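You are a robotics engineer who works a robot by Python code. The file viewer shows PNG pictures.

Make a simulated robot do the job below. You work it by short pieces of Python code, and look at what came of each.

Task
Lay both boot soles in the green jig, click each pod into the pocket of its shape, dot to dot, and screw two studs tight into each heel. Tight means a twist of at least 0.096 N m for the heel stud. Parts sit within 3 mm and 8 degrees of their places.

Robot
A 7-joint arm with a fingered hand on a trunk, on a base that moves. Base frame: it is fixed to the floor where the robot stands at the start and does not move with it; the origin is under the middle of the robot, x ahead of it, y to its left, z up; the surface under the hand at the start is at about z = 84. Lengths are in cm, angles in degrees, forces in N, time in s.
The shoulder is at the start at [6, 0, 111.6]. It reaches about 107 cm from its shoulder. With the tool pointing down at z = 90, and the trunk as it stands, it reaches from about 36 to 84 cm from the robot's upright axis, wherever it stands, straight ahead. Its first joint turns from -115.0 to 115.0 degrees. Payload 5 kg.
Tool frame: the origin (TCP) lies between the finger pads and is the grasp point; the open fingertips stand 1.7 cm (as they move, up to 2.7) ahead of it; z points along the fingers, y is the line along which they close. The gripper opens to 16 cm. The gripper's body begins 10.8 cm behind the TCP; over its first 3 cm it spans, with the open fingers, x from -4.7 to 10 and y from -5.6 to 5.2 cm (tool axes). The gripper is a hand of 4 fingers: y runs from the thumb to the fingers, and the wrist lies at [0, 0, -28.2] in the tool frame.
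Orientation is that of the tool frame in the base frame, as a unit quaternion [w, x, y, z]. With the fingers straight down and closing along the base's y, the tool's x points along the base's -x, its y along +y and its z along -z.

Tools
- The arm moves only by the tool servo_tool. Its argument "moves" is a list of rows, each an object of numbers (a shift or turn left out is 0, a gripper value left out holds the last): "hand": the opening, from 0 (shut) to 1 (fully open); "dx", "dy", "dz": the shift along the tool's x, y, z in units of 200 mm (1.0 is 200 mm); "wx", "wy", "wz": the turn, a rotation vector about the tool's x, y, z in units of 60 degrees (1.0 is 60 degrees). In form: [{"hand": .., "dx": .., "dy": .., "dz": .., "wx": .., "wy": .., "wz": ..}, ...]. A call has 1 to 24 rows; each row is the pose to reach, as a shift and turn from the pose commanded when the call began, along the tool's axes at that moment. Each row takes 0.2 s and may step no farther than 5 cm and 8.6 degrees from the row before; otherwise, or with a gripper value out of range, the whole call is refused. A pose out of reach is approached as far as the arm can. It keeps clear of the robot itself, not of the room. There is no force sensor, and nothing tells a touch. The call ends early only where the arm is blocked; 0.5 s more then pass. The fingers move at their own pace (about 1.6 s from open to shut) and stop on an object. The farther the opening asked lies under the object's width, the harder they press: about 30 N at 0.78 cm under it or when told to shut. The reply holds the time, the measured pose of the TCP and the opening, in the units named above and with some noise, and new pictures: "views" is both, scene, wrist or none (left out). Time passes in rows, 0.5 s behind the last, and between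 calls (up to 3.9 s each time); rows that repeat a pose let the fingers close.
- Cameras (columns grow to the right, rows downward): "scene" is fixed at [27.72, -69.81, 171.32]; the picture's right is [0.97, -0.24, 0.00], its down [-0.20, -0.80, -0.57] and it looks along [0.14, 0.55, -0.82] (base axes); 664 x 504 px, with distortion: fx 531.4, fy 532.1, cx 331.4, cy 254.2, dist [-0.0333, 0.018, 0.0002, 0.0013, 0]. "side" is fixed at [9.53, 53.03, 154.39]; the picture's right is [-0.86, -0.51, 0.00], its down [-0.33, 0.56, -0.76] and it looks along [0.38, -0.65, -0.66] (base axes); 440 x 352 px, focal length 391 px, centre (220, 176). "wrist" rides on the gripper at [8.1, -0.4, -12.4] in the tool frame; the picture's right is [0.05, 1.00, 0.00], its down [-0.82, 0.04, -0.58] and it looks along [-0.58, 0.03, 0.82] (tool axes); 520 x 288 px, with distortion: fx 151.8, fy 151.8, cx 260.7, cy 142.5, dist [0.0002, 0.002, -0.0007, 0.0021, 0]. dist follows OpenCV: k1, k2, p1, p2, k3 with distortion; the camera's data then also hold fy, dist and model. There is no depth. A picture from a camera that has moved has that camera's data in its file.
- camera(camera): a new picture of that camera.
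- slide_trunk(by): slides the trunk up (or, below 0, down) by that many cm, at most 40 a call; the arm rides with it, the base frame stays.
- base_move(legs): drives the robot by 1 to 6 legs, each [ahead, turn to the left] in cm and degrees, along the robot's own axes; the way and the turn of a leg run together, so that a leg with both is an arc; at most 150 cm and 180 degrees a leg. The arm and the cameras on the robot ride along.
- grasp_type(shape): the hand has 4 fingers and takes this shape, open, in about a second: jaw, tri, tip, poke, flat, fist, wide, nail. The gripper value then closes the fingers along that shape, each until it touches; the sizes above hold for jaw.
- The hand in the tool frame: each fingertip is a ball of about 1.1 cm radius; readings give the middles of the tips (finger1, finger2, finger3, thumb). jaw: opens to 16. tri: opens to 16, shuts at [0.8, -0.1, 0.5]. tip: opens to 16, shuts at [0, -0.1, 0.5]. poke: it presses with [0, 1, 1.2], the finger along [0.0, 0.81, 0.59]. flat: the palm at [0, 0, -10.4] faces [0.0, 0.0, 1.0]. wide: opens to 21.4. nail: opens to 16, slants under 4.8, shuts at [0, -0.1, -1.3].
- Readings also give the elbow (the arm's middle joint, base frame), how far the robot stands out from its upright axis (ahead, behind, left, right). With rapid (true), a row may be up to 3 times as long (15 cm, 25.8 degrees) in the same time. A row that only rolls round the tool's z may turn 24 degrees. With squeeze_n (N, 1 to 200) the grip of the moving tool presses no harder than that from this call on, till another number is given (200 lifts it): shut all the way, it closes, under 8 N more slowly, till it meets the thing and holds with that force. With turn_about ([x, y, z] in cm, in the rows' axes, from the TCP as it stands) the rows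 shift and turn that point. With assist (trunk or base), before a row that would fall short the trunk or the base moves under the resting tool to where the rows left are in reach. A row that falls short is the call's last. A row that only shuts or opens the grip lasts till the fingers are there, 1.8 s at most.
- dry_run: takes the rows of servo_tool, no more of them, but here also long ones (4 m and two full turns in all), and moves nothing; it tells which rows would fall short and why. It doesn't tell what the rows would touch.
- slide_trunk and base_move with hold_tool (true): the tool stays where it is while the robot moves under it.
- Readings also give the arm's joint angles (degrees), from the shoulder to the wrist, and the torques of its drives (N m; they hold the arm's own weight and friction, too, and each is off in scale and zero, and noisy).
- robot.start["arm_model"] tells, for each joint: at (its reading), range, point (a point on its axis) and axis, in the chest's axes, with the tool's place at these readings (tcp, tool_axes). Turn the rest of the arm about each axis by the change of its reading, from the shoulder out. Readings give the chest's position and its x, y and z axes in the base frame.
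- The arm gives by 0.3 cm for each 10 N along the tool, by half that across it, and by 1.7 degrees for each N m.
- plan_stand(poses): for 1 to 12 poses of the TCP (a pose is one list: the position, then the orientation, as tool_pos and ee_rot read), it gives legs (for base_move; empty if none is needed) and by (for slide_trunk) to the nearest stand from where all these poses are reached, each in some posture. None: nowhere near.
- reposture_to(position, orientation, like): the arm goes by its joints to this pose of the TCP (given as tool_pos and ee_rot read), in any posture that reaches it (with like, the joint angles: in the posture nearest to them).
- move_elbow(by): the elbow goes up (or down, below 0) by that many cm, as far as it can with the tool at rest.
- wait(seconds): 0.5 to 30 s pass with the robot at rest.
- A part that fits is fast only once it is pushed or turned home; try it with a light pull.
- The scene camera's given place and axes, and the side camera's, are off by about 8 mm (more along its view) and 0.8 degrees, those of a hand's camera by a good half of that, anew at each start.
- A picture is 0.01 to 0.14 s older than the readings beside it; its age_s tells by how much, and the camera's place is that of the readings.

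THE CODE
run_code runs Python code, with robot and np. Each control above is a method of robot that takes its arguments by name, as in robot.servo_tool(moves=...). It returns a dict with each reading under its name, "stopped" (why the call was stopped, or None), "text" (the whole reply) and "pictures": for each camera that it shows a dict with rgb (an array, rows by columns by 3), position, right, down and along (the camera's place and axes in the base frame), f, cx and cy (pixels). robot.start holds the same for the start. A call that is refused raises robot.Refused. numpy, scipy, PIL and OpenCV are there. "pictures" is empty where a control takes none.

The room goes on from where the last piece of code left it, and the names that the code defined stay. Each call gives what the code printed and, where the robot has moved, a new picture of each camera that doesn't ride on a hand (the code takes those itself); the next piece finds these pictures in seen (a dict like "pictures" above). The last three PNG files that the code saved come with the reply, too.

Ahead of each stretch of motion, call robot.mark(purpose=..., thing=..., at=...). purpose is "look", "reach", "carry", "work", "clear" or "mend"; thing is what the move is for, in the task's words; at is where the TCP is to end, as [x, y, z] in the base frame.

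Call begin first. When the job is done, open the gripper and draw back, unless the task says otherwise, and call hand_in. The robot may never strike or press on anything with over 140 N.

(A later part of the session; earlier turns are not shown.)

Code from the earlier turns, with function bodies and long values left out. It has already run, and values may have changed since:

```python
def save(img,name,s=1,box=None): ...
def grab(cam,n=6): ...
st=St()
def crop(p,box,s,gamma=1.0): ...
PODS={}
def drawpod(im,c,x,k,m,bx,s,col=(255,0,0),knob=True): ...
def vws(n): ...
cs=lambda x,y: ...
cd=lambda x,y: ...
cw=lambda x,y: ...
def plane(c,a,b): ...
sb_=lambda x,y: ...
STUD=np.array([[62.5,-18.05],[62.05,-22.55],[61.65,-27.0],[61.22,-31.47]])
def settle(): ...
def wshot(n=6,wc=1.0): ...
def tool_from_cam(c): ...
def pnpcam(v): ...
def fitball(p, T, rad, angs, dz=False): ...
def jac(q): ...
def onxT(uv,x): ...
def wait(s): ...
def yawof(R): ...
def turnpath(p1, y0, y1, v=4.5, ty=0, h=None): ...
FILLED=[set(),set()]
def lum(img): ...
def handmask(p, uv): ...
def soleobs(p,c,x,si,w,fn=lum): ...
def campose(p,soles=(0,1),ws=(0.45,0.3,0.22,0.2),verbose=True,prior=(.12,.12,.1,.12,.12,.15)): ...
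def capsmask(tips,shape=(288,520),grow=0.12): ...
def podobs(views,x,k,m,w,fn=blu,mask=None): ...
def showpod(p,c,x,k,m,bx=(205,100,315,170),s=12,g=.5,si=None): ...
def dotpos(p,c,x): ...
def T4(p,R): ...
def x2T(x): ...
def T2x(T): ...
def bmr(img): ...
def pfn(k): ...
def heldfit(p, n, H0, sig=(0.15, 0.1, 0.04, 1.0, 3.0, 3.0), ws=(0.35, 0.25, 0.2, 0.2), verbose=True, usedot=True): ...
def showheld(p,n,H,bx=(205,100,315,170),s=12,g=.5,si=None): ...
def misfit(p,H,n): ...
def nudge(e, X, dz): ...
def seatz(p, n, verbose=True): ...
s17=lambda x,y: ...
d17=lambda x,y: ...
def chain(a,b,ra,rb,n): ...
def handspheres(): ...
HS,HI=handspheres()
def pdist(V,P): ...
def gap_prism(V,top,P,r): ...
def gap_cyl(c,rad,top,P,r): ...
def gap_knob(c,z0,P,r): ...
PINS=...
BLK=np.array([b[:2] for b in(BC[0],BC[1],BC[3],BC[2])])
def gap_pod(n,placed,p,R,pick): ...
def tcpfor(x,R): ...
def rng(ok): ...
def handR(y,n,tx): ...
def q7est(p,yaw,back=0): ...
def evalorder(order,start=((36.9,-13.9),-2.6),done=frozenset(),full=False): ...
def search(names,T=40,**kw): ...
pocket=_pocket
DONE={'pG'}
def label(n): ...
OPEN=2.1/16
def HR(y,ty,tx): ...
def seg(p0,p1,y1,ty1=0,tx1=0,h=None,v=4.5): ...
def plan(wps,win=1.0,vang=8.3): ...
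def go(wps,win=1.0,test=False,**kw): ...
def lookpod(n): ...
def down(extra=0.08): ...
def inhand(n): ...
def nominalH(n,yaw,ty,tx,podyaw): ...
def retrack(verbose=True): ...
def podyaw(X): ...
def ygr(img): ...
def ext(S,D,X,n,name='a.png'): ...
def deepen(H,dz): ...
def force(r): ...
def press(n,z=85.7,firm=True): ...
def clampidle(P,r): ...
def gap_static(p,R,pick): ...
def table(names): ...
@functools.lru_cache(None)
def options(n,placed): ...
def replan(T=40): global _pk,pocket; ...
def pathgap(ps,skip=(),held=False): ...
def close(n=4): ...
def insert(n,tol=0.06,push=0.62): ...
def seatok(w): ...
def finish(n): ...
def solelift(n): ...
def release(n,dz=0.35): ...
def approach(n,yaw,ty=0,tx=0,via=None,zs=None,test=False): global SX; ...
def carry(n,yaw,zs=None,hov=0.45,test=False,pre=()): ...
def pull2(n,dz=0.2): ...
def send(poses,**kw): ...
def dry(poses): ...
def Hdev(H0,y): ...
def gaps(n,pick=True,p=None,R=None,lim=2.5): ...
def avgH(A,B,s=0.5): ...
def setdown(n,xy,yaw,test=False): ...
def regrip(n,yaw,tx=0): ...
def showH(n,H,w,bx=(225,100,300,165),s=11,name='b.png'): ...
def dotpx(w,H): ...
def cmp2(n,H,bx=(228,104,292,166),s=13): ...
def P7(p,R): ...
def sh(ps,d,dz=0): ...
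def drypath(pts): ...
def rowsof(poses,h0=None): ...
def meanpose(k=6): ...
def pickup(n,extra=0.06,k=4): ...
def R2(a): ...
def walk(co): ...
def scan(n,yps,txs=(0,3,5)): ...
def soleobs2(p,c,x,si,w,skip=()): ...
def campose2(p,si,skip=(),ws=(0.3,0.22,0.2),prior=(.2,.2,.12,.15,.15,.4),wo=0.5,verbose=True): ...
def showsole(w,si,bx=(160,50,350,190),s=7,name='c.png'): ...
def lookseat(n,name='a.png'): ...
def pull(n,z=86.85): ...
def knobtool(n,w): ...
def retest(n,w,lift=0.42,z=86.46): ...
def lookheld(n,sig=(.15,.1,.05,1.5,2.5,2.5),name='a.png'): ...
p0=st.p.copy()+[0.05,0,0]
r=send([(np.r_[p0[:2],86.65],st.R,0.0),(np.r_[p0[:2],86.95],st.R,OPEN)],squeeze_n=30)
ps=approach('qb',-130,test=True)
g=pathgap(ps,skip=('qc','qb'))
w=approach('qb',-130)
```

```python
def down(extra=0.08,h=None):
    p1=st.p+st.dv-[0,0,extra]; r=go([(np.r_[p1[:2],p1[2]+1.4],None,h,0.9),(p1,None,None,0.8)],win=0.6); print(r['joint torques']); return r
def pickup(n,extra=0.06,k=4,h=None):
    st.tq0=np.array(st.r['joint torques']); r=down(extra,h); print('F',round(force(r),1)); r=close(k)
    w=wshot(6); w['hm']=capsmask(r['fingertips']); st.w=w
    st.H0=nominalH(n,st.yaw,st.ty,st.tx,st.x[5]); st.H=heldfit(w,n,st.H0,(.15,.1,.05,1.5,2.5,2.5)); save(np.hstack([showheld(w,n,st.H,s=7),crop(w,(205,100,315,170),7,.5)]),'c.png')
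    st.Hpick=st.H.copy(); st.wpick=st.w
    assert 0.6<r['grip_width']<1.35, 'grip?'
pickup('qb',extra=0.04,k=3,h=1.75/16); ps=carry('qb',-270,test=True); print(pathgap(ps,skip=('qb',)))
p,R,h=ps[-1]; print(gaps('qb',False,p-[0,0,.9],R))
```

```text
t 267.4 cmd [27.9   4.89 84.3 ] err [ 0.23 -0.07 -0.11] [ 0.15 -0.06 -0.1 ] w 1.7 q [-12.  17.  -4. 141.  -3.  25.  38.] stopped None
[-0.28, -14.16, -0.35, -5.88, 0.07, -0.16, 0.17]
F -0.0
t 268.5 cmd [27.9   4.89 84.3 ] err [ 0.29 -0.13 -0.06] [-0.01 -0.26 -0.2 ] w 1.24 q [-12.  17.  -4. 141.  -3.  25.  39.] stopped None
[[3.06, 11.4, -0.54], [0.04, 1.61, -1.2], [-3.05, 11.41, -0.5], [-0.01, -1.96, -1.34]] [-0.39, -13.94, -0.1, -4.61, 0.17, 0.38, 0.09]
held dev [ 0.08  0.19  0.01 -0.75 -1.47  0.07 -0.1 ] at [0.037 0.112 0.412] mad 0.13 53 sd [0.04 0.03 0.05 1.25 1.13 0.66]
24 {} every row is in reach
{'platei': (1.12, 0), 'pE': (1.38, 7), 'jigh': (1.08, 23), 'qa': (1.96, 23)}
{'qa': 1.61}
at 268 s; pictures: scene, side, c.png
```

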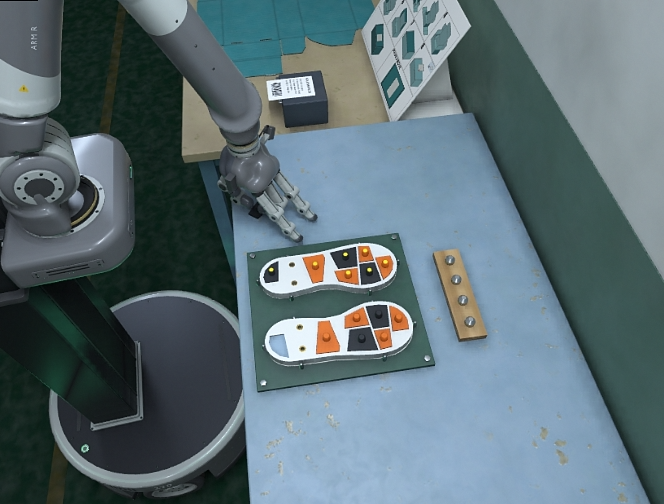

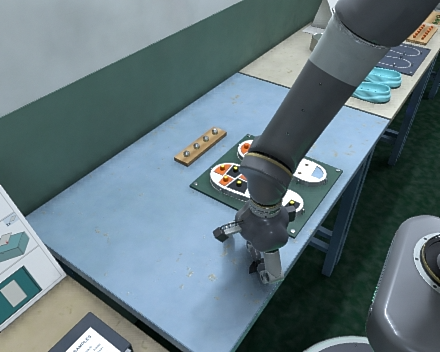

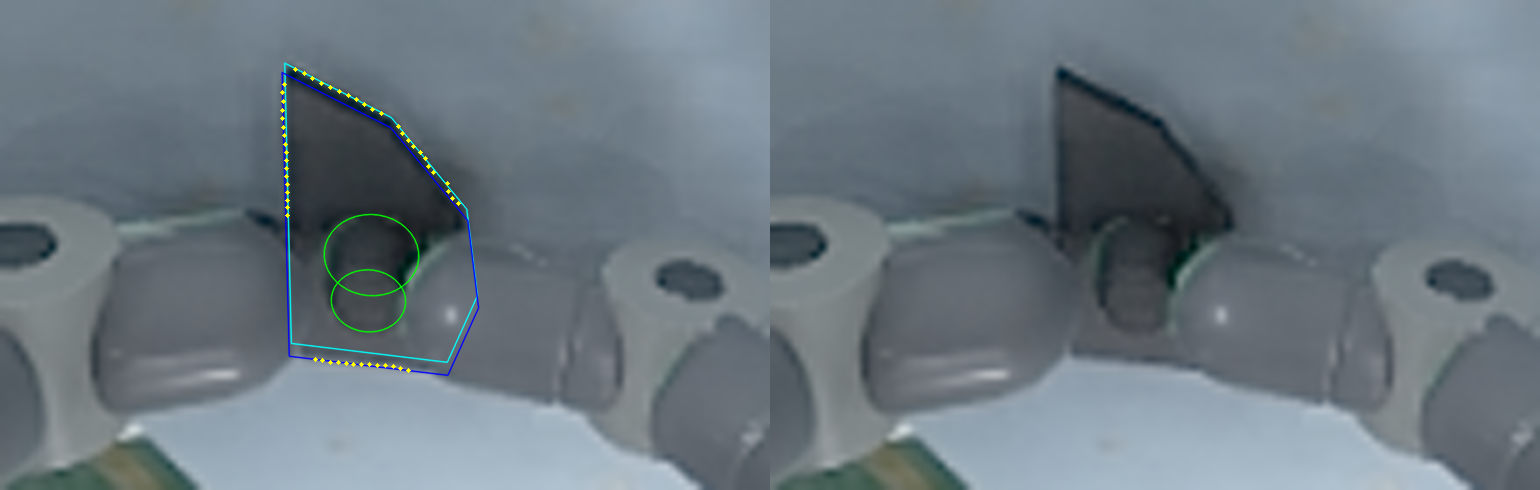

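```python
p1=st.p+st.R@np.array([0.04,0.2,0])+[0,0,0.14]
robot.mark(purpose='mend',thing=label('qb'),at=[float(a) for a in p1])
r=send([(st.p,st.R,1.7/16),(st.p+[0,0,.07],st.R,1.7/16),(p1,st.R,1.7/16)],squeeze_n=30); r=close(3)
w=wshot(6); w['hm']=capsmask(r['fingertips']); st.w=w; n='qb'
st.H0=T4([0,0,0.07],np.eye(3))@st.H0; st.H=heldfit(w,n,st.H0,(.15,.1,.05,1.5,2.5,2.5)); save(np.hstack([showheld(w,n,st.H,s=7),crop(w,(205,100,315,170),7,.5)]),'c.png'); st.Hpick=st.H.copy(); st.wpick=w
```

```text
t 270.0 cmd [28.08  4.79 84.44] err [ 0.27  0.02 -0.08] [ 0.1  -0.21 -0.2 ] w 1.66 q [-12.  17.  -4. 141.  -3.  26.  38.] stopped None
t 271.5 cmd [28.08  4.79 84.44] err [ 0.3  -0.06 -0.04] [-0.06 -0.41 -0.1 ] w 0.7 q [-12.  17.  -5. 141.  -4.  26.  39.] stopped None
[[3.04, 11.06, -0.39], [-0.01, 1.32, -1.14], [-3.04, 11.15, -0.33], [0.03, -1.69, -1.45]] [-0.6, -14.3, -0.34, -4.82, 0.11, 0.27, 0.15]
held dev [-0.05  0.02  0.   -0.1  -0.18  2.17 -0.05] at [-0.051 -0.081  0.472] mad 0.12 43 sd [0.04 0.03 0.05 1.34 1.2  0.73]
at 271 s; pictures: scene, side, c.png
```

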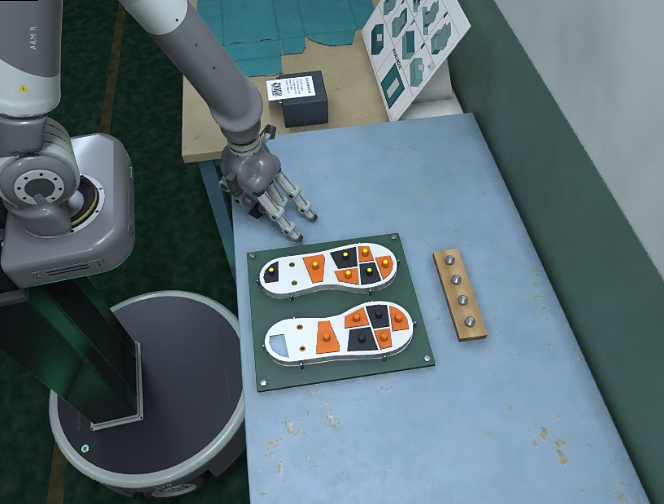

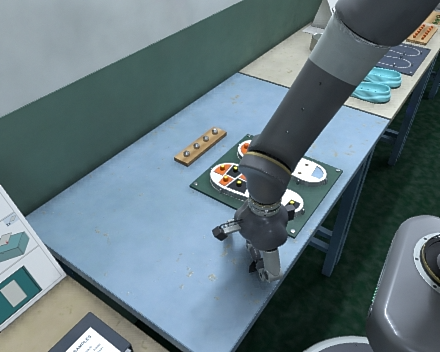

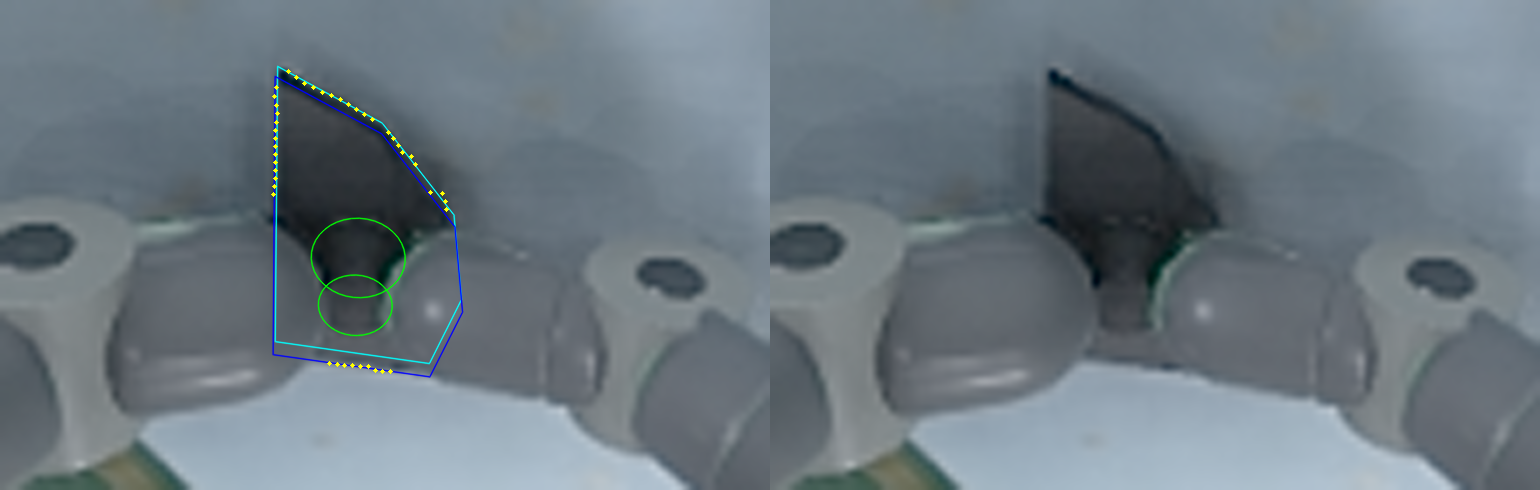

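```python
w=carry('qb',-270); showH('qb',st.Hpick,w); showsole(w,1)
```

```text
t 276.4 cmd [ 27.07 -28.13  87.32] err [ 0.19 -0.06  0.06] [0.16 0.   0.18] w 0.7 q [ 11.  26. -34. 125.  14.  42. 105.] stopped None
yaw -268.1 [[3.01, 9.96, 0.21], [-0.01, 1.32, -1.14], [-3.02, 10.47, 0.0], [0.03, -1.69, -1.45]] [-0.33, -18.01, -3.91, -7.7, -0.03, -0.07, 0.09]
cam2 [-0.015 -0.02   0.022 -0.007  0.183  0.174 -0.182 -0.08 ] n 246 130 mad 0.15 0.28 tcp [ 27.178 -28.122  87.351] -cmd [0.1  0.01 0.03]
held dev [ 0.27  0.1  -0.01 -0.54 -3.25 -0.63  0.63] at [0.132 0.03  0.457] mad 0.14 48 sd [0.04 0.03 0.03 1.35 1.17 0.64]
to go [ 0.003  0.18  -0.914 -0.661] tilt [ 1.  -3.4]
to go [-0.103 -0.007 -0.898 -0.038] tilt [ 0.4 -0.2]
at 276 s; pictures: scene, side, a.png, b.png, c.png
```

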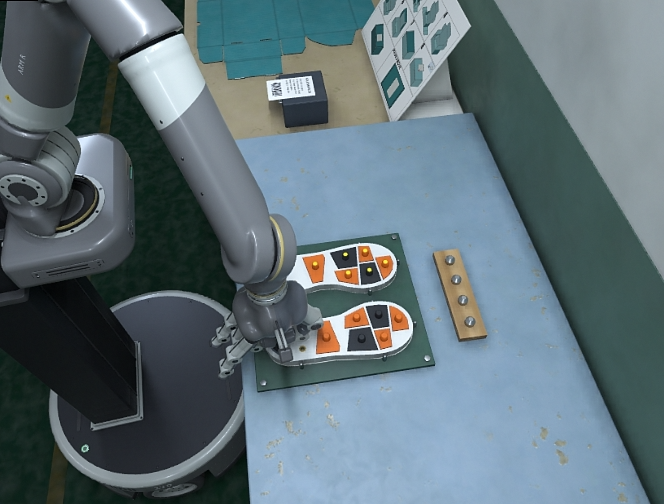

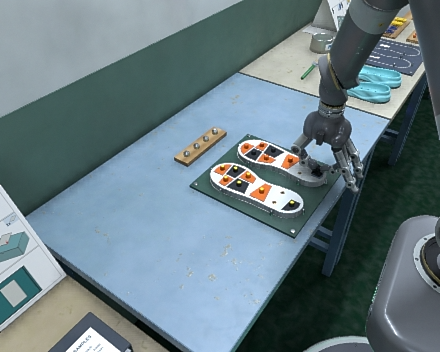

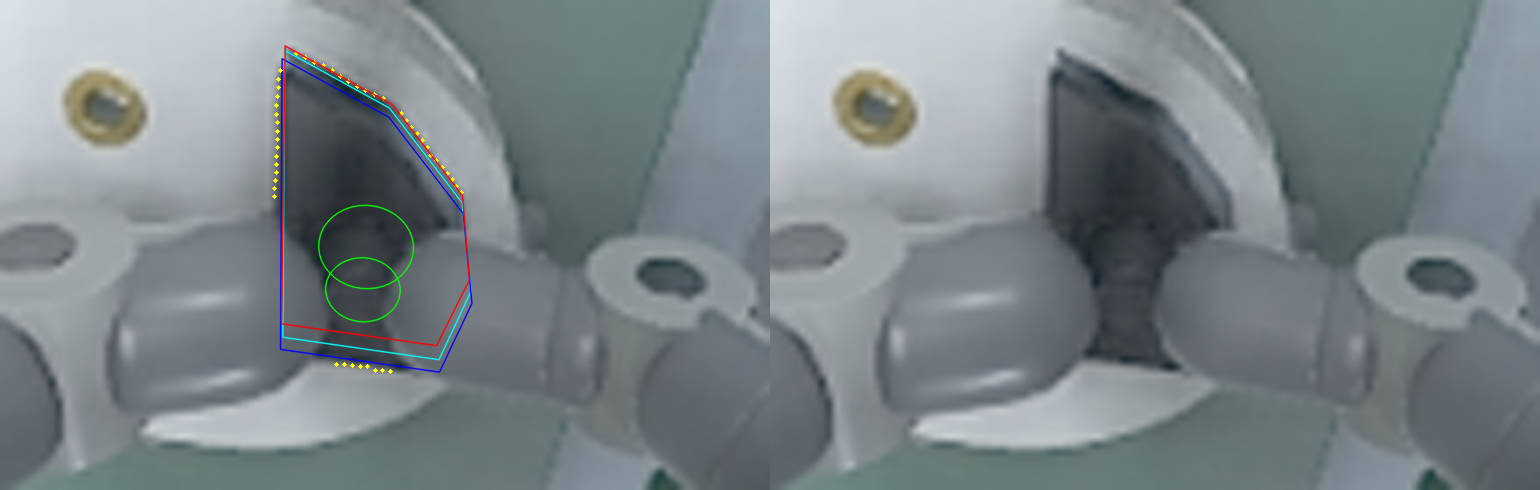

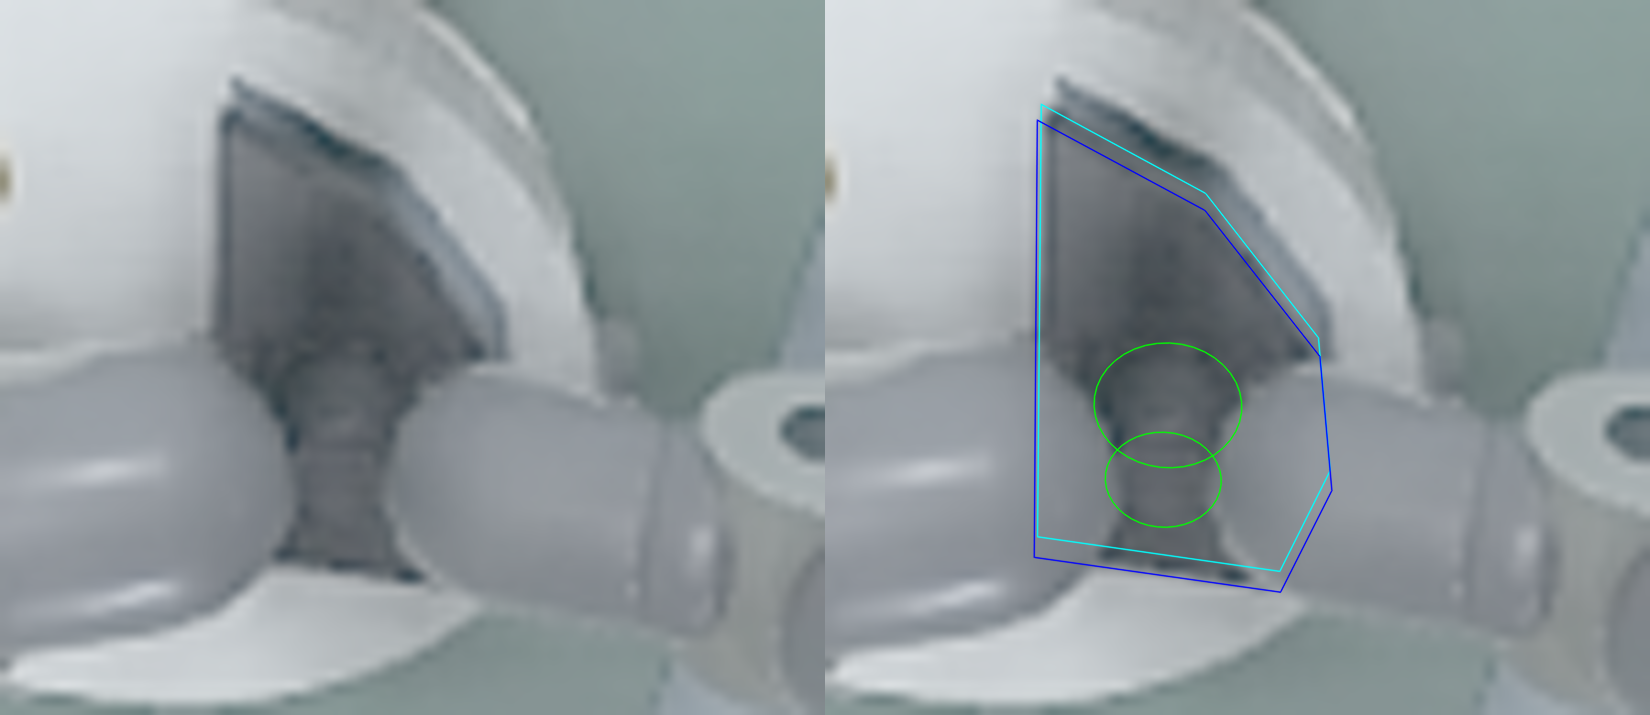

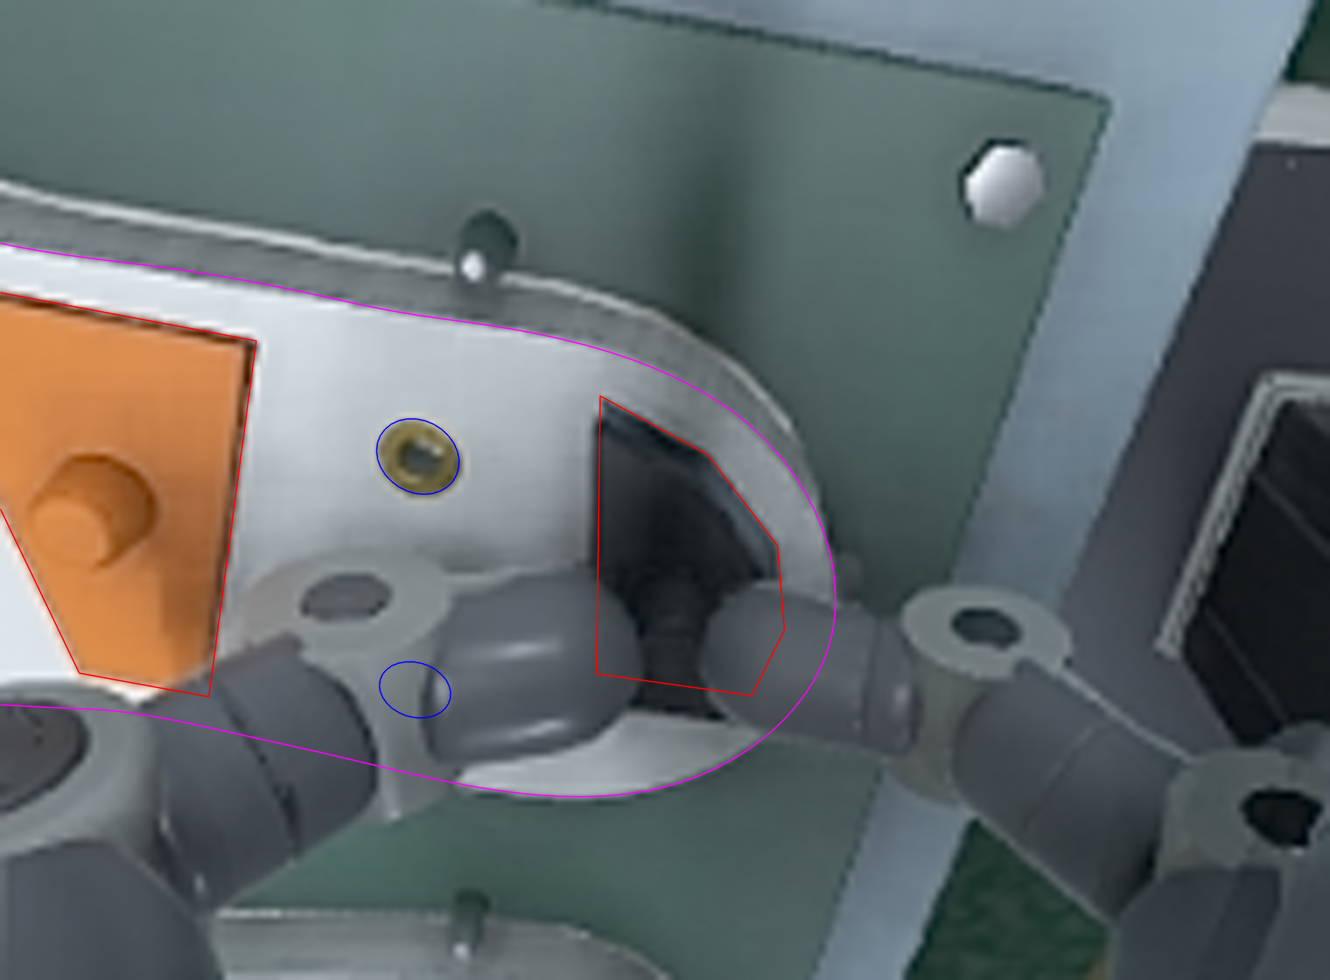

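```python
st.H=T4([0.01,0.01,0],np.eye(3))@st.Hpick; st.e,st.X=misfit(w,st.H,'qb')
def insert(n,tol=0.06,push=0.62):
    e,X=st.e,st.X; v=X[:3,3]-st.w['c']['C']; v=v/-v[2]
    pr,R1=nudge(e,X,e[2]+0.37); st.zoff=pr[2]-0.37-86.42
    robot.mark(purpose='work',thing=label(n),at=[float(a) for a in pr-[0,0,0.37]])
    ps=[(pr-v*tol+[0,0,min(0.1,max(0,-e[2]-0.37-tol))],R1,st.h),(pr-v*tol,R1,st.h),(pr+v*tol,R1,st.h),(pr+[0,0,-0.42],R1,st.h),(pr+[0,0,-0.37-push],R1,st.h)]
    if push<0.3: del ps[3]
    r=send(ps); print('F',round(force(r),1),r['fingertips'],'zoff',round(st.zoff,2)); return r
insert('qb',push=0.15); w=lookseat('qb')
```

```text
to go [-0.093  0.004 -0.898 -0.038] tilt [ 0.4 -0.2]
t 277.5 cmd [ 26.98 -28.12  86.27] err [ 0.12 -0.14  0.18] [ 0.08 -0.08  0.22] w 0.79 q [ 11.  26. -34. 125.  15.  41. 104.] stopped None
F 4.4 [[3.01, 9.96, 0.21], [-0.01, 1.32, -1.14], [-3.02, 10.47, 0.0], [0.03, -1.69, -1.45]] zoff 0.0
cam2 [ 0.001  0.183 -0.102  0.013  0.107  0.261 -0.228 -0.02 ] n 238 123 mad 0.16 0.24 tcp [ 27.012 -28.101  86.616] -cmd [0.03 0.02 0.34]
seat {}
at 277 s; pictures: scene, side, a.png
```

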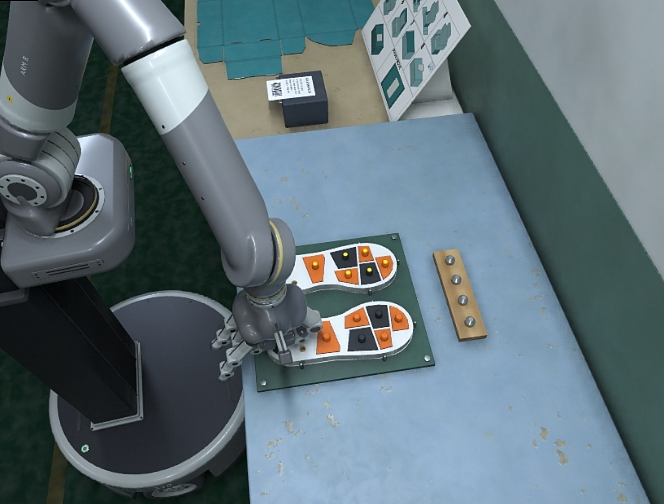

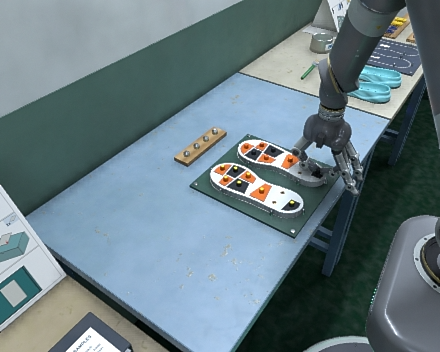

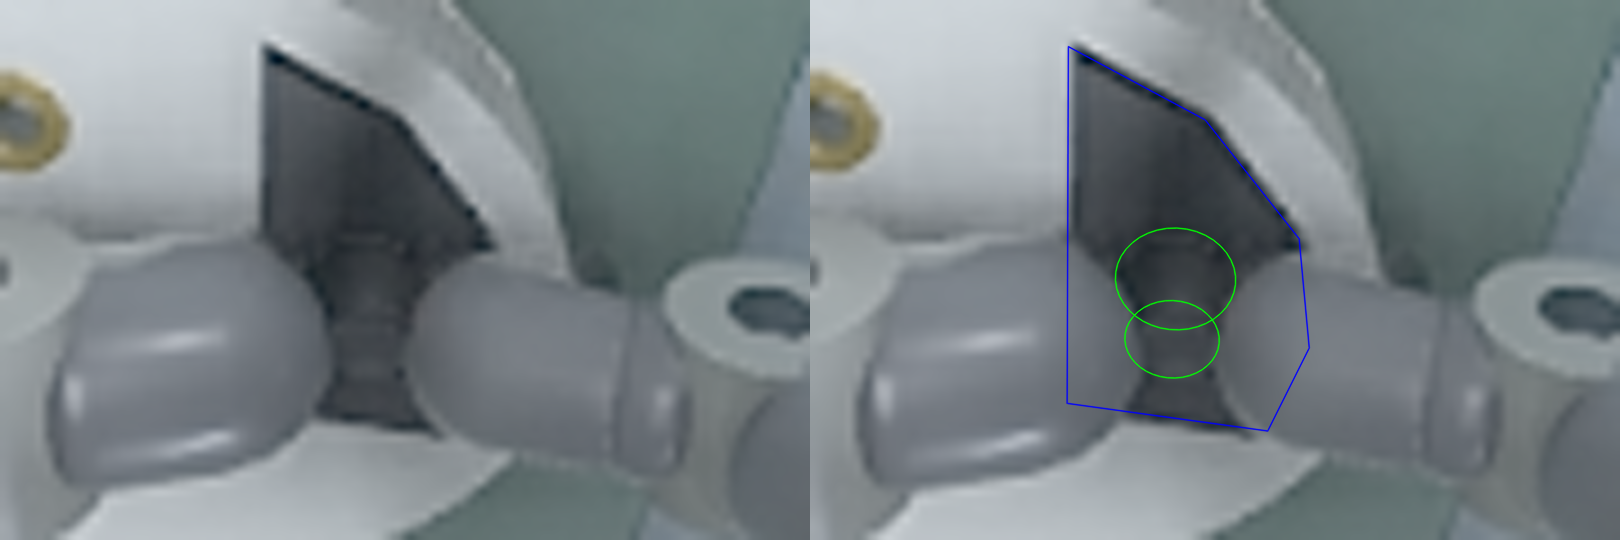

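```python
r=send([(np.r_[st.p[:2],85.9],st.R,st.h),(np.r_[st.p[:2],85.5],st.R,st.h)]); print('F',round(force(r),1),r['fingertips'])
w=lookseat('qb')
```

```text
t 278.1 cmd [ 26.98 -28.12  85.5 ] err [ 0.16 -0.15  0.92] [-0.08 -0.08  0.06] w 1.16 q [ 12.  27. -34. 125.  15.  40. 104.] stopped None
F 20.2 [[3.01, 9.96, 0.21], [-0.06, 1.47, -1.38], [-3.02, 10.47, 0.0], [0.03, -1.68, -1.58]]
cam2 [ 0.015  0.171 -0.025 -0.041  0.19   0.35  -0.223 -0.037] n 235 122 mad 0.16 0.26 tcp [ 27.026 -28.126  86.409] -cmd [ 0.05 -0.    0.91]
seat {}
at 278 s; pictures: scene, side, a.png
```

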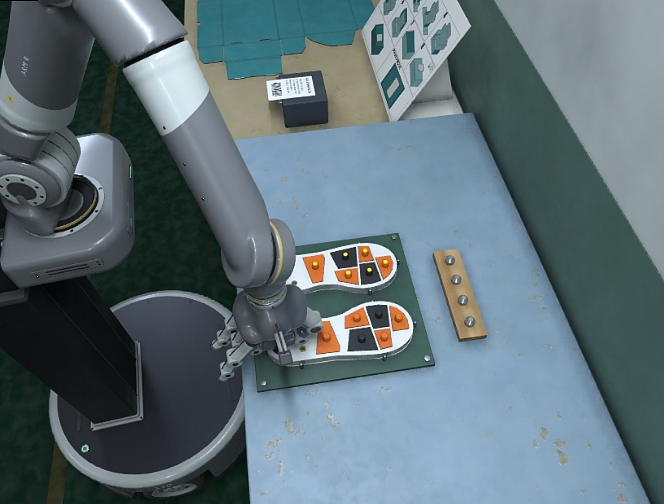

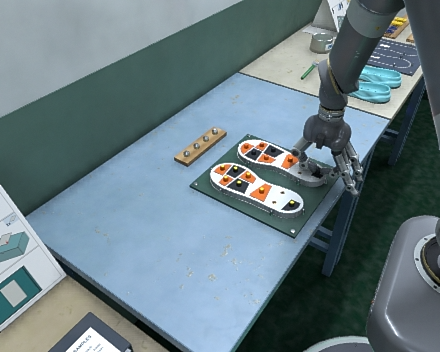

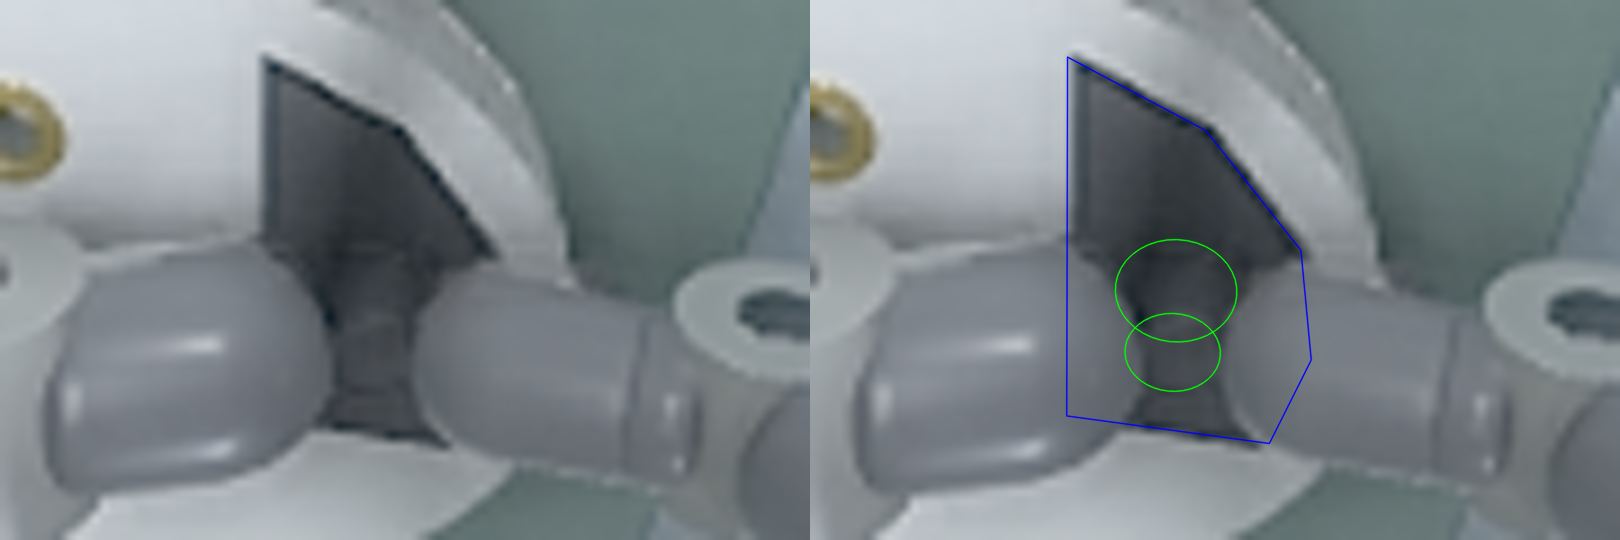

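```python
pull('qb',86.84); solelift('qb')
```

```text
t 278.9 cmd [ 26.98 -28.12  86.84] err [ 0.14 -0.21 -0.21] [0.   0.   0.22] w 0.71 q [ 11.  26. -34. 125.  15.  41. 104.] stopped None
F -1.2 [[3.01, 9.96, 0.21], [0.04, 1.4, -1.08], [-3.02, 10.47, 0.0], [-0.01, -1.7, -1.42]]
cam2 [ 0.047 -0.007  0.032  0.014  0.109  0.308 -0.205 -0.015] n 238 125 mad 0.15 0.24 tcp [ 27.006 -28.125  86.672] -cmd [ 0.03  0.   -0.17]
seat {}
sole lifted at the pod by about 0.03
fixed cams: sole [-0.01 -0.05  0.05 -0.29  0.03  0.12] rise at pod 0.062
at 279 s; pictures: scene, side, b.png
```

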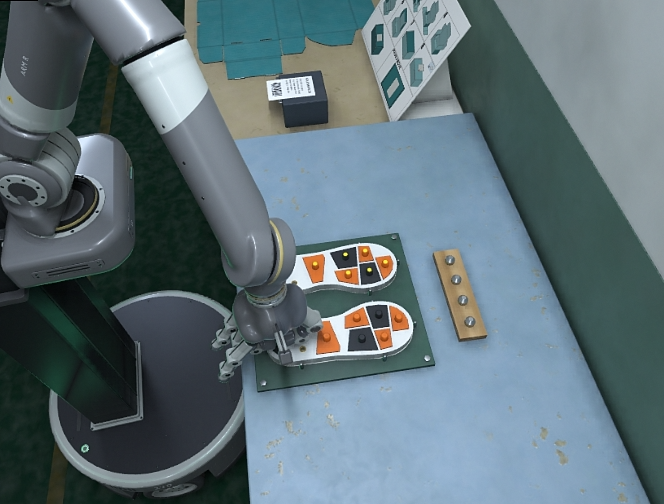

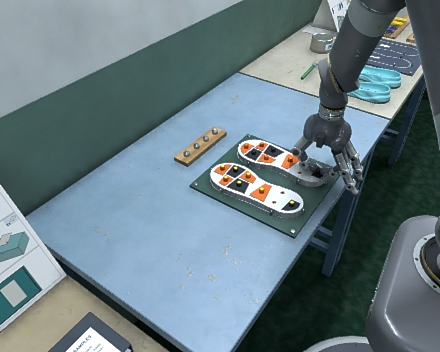

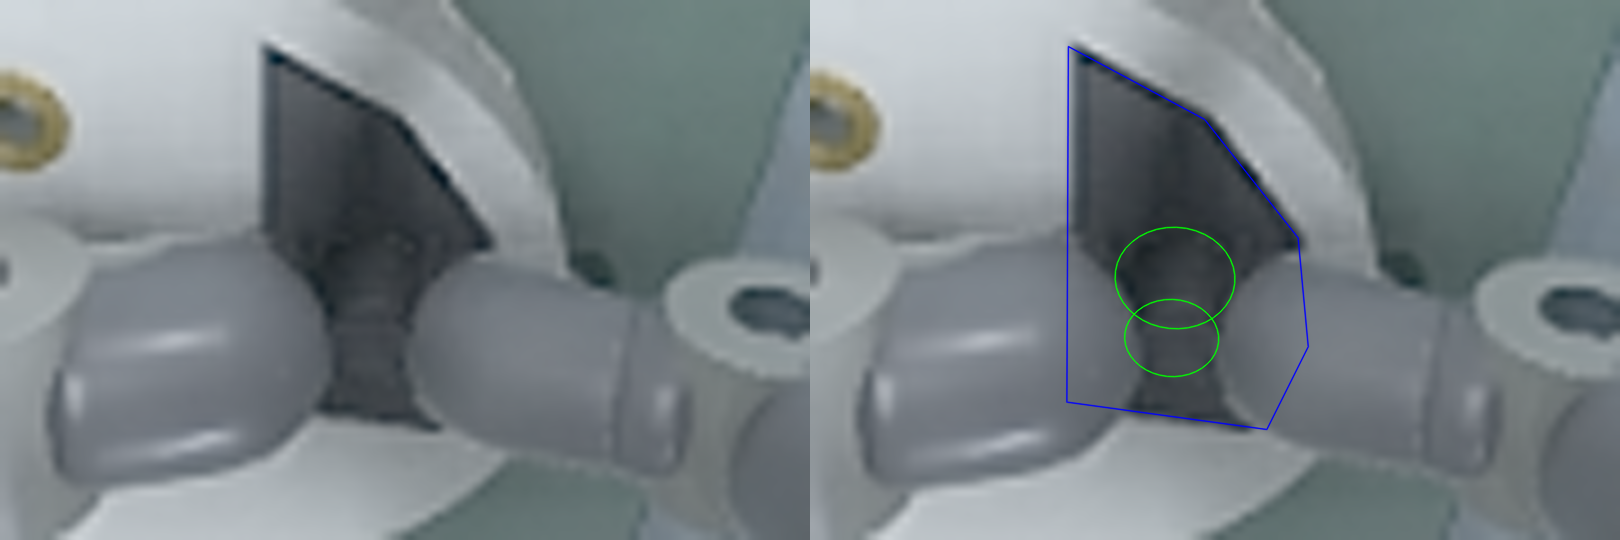

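```python
def pull2(n,dz=0.2):
    si=0 if PODS[n]['m']==1 else 1
    r=send([(st.p+[0,0,dz],st.R,st.h)]); print('F',round(force(r),1),r['fingertips'])
    w=wshot(8); w['hm']=capsmask(r['fingertips']); tp0=w['tp'].copy(); campose2(w,si,skip=(PODS[n]['k'],),prior=(.6,.6,.6,2,2,1)); seatz(w,n); print('sole lifted at the pod by about',round(tp0[2]-w['tp'][2],2))
    bx=(215,105,305,165); im=crop(w,bx,9,.5); im2=im.copy(); drawpod(im2,w['c'],pocket(n)+[0,0,.05,0,0,0],PODS[n]['k'],PODS[n]['m'],bx,9,(0,0,255)); save(np.hstack([im,im2]),'b.png'); st.w=w
pull2('qb',0.2); solelift('qb')
```

```text
t 279.6 cmd [ 26.98 -28.12  87.04] err [ 0.18 -0.21 -0.21] [0.   0.   0.22] w 0.7 q [ 11.  26. -34. 125.  14.  41. 104.] stopped None
F -1.1 [[3.01, 9.96, 0.21], [-0.01, 1.28, -1.11], [-3.02, 10.47, 0.0], [-0.01, -1.7, -1.42]]
cam2 [ 0.257 -0.116  0.192  0.061 -0.325  0.005 -0.201 -0.04 ] n 239 126 mad 0.15 0.26 tcp [ 27.002 -28.117  86.675] -cmd [ 0.02  0.01 -0.37]
seat {}
sole lifted at the pod by about 0.23
fixed cams: sole [ 0.   -0.05  0.17 -0.34  0.59  0.19] rise at pod 0.286
at 280 s; pictures: scene, side, b.png
```

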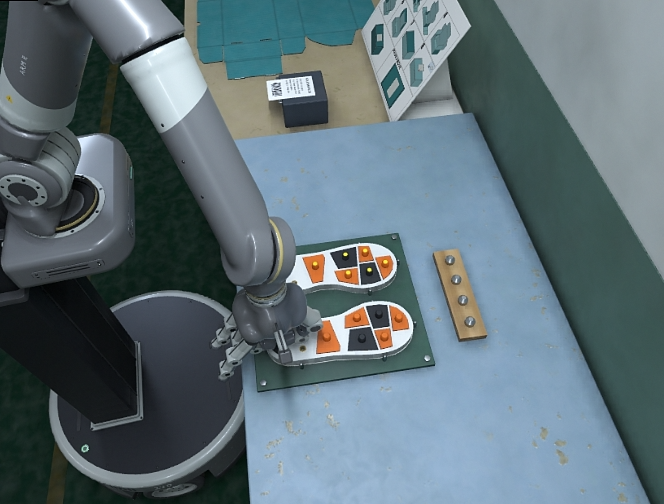

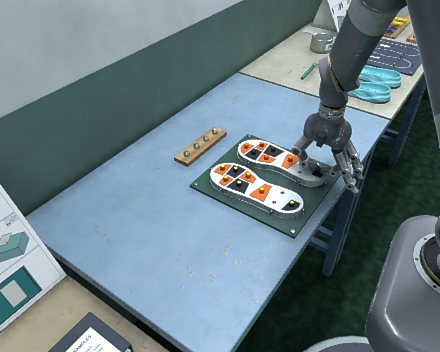

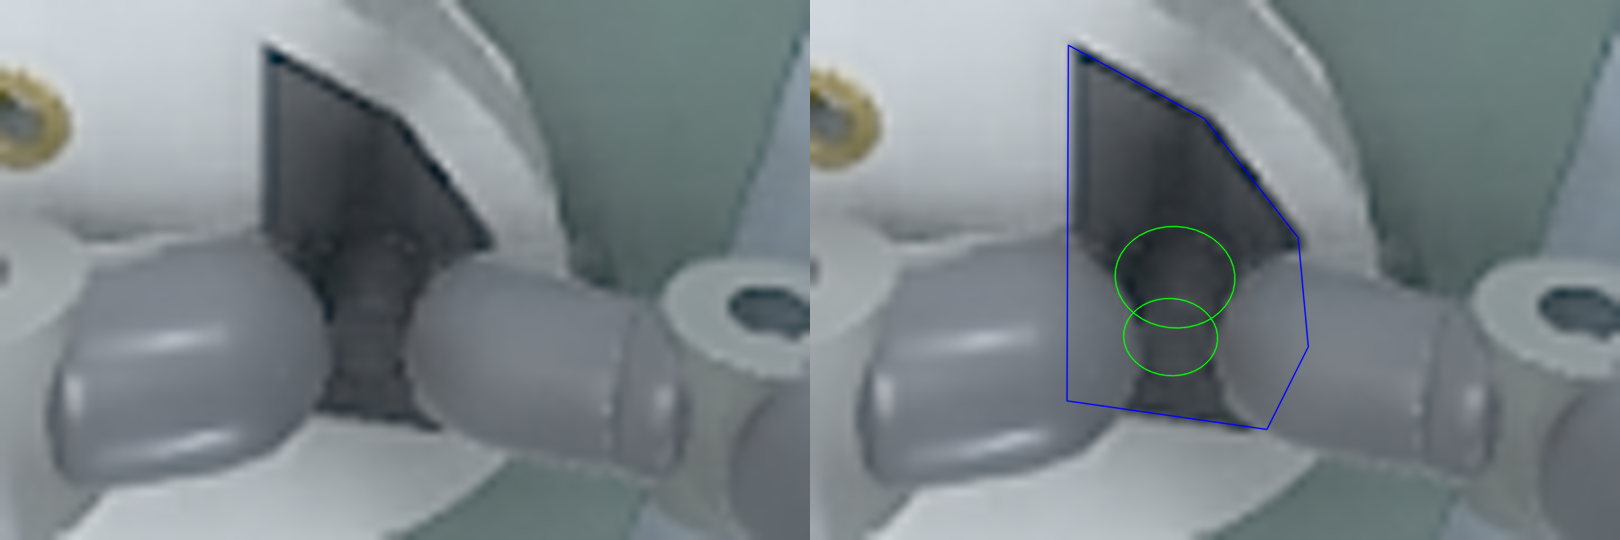

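```python
FILLED[1].add('heel'); DONE.add('qb')
print(HS.round(2).tolist()); print(HI.round(2).tolist()); print(STUD, BLK, PINS.round(1).tolist())
S=grab('scene',12); D=grab('side',12)
a=crop(S,(432,248,488,338),9,.8); b=crop(D,(172,124,228,168),14,.8); H_=max(a.shape[0],b.shape[0])
save(np.hstack([np.pad(a,((0,H_-a.shape[0]),(0,0),(0,0))),np.pad(b,((0,H_-b.shape[0]),(0,0),(0,0)))]),'a.png')
```

```text
[[0.0, 1.4, -1.22, 1.05], [0.0, 2.22, -1.45, 1.05], [0.0, 3.03, -1.67, 1.05], [0.0, 3.85, -1.9, 1.05], [0.0, -1.75, -1.45, 1.25], [0.0, -2.57, -1.61, 1.25], [0.0, -3.38, -1.76, 1.25], [0.0, -4.2, -1.92, 1.25], [-0.3, 3.85, -1.9, 1.1], [0.3, 3.85, -1.9, 1.1], [-0.35, -4.2, -1.92, 1.3], [0.35, -4.2, -1.92, 1.3], [0.0, 3.85, -1.9, 1.05], [0.0, 5.22, -3.75, 1.27], [0.0, 6.6, -5.6, 1.5], [0.0, -4.2, -1.92, 1.25], [0.0, -5.55, -3.76, 1.52], [0.0, -6.9, -5.6, 1.8], [0.0, 2.05, -1.22, 1.05], [0.0, 2.87, -1.45, 1.05], [0.0, 3.68, -1.67, 1.05], [0.0, 4.5, -1.9, 1.05], [0.0, -2.4, -1.45, 1.25], [0.0, -3.22, -1.61, 1.25], [0.0, -4.03, -1.76, 1.25], [0.0, -4.85, -1.92, 1.25], [-0.3, 4.5, -1.9, 1.1], [0.3, 4.5, -1.9, 1.1], [-0.35, -4.85, -1.92, 1.3], [0.35, -4.85, -1.92, 1.3], [0.0, 4.5, -1.9, 1.05], [0.0, 5.55, -3.75, 1.27], [0.0, 6.6, -5.6, 1.5], [0.0, -4.85, -1.92, 1.25], [0.0, -5.88, -3.76, 1.52], [0.0, -6.9, -5.6, 1.8], [-3.0, 7.4, -6.0, 1.5], [-3.0, 5.6, -8.2, 1.5], [-3.0, 3.8, -10.4, 1.5], [3.0, 7.4, -6.0, 1.5], [3.0, 5.6, -8.2, 1.5], [3.0, 3.8, -10.4, 1.5], [0.0, 0.0, -14.0, 5.0], [-5.6, 0.0, -12.7, 1.2], [-5.6, 0.0, -15.2, 1.2], [8.4, 0.0, -12.6, 1.9], [0.0, 0.0, -20.0, 4.6], [0.0, 0.0, -27.0, 6.0]]
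[[-3.0, 12.3, -1.3, 1.1], [-3.0, 11.28, -2.15, 1.18], [-3.0, 10.25, -3.0, 1.25], [-3.0, 13.6, -1.1, 0.5], [-3.0, 11.2, -0.53, 1.1], [-3.0, 10.4, -1.52, 1.18], [-3.0, 9.6, -2.5, 1.25], [-3.0, 12.5, -0.33, 0.5], [-3.0, 10.0, 0.22, 1.1], [-3.0, 9.45, -0.99, 1.18], [-3.0, 8.9, -2.2, 1.25], [-3.0, 11.3, 0.42, 0.5], [3.0, 12.3, -1.3, 1.1], [3.0, 11.28, -2.15, 1.18], [3.0, 10.25, -3.0, 1.25], [3.0, 13.6, -1.1, 0.5], [3.0, 11.2, -0.53, 1.1], [3.0, 10.4, -1.52, 1.18], [3.0, 9.6, -2.5, 1.25], [3.0, 12.5, -0.33, 0.5], [3.0, 10.0, 0.22, 1.1], [3.0, 9.45, -0.99, 1.18], [3.0, 8.9, -2.2, 1.25], [3.0, 11.3, 0.42, 0.5]]
[[ 62.5  -18.05]
 [ 62.05 -22.55]
 [ 61.65 -27.  ]
 [ 61.22 -31.47]] [[ 60.281 -15.251]
 [ 65.282 -15.608]
 [ 63.444 -34.413]
 [ 58.503 -33.996]] [[32.3, -9.5], [46.8, -9.9], [53.0, -16.2], [45.8, -21.3], [31.2, -18.7], [25.5, -13.6], [30.3, -32.5], [44.6, -34.5], [51.7, -29.3], [45.6, -23.1], [30.7, -23.2], [24.2, -27.3]]
at 280 s; pictures: a.png
```

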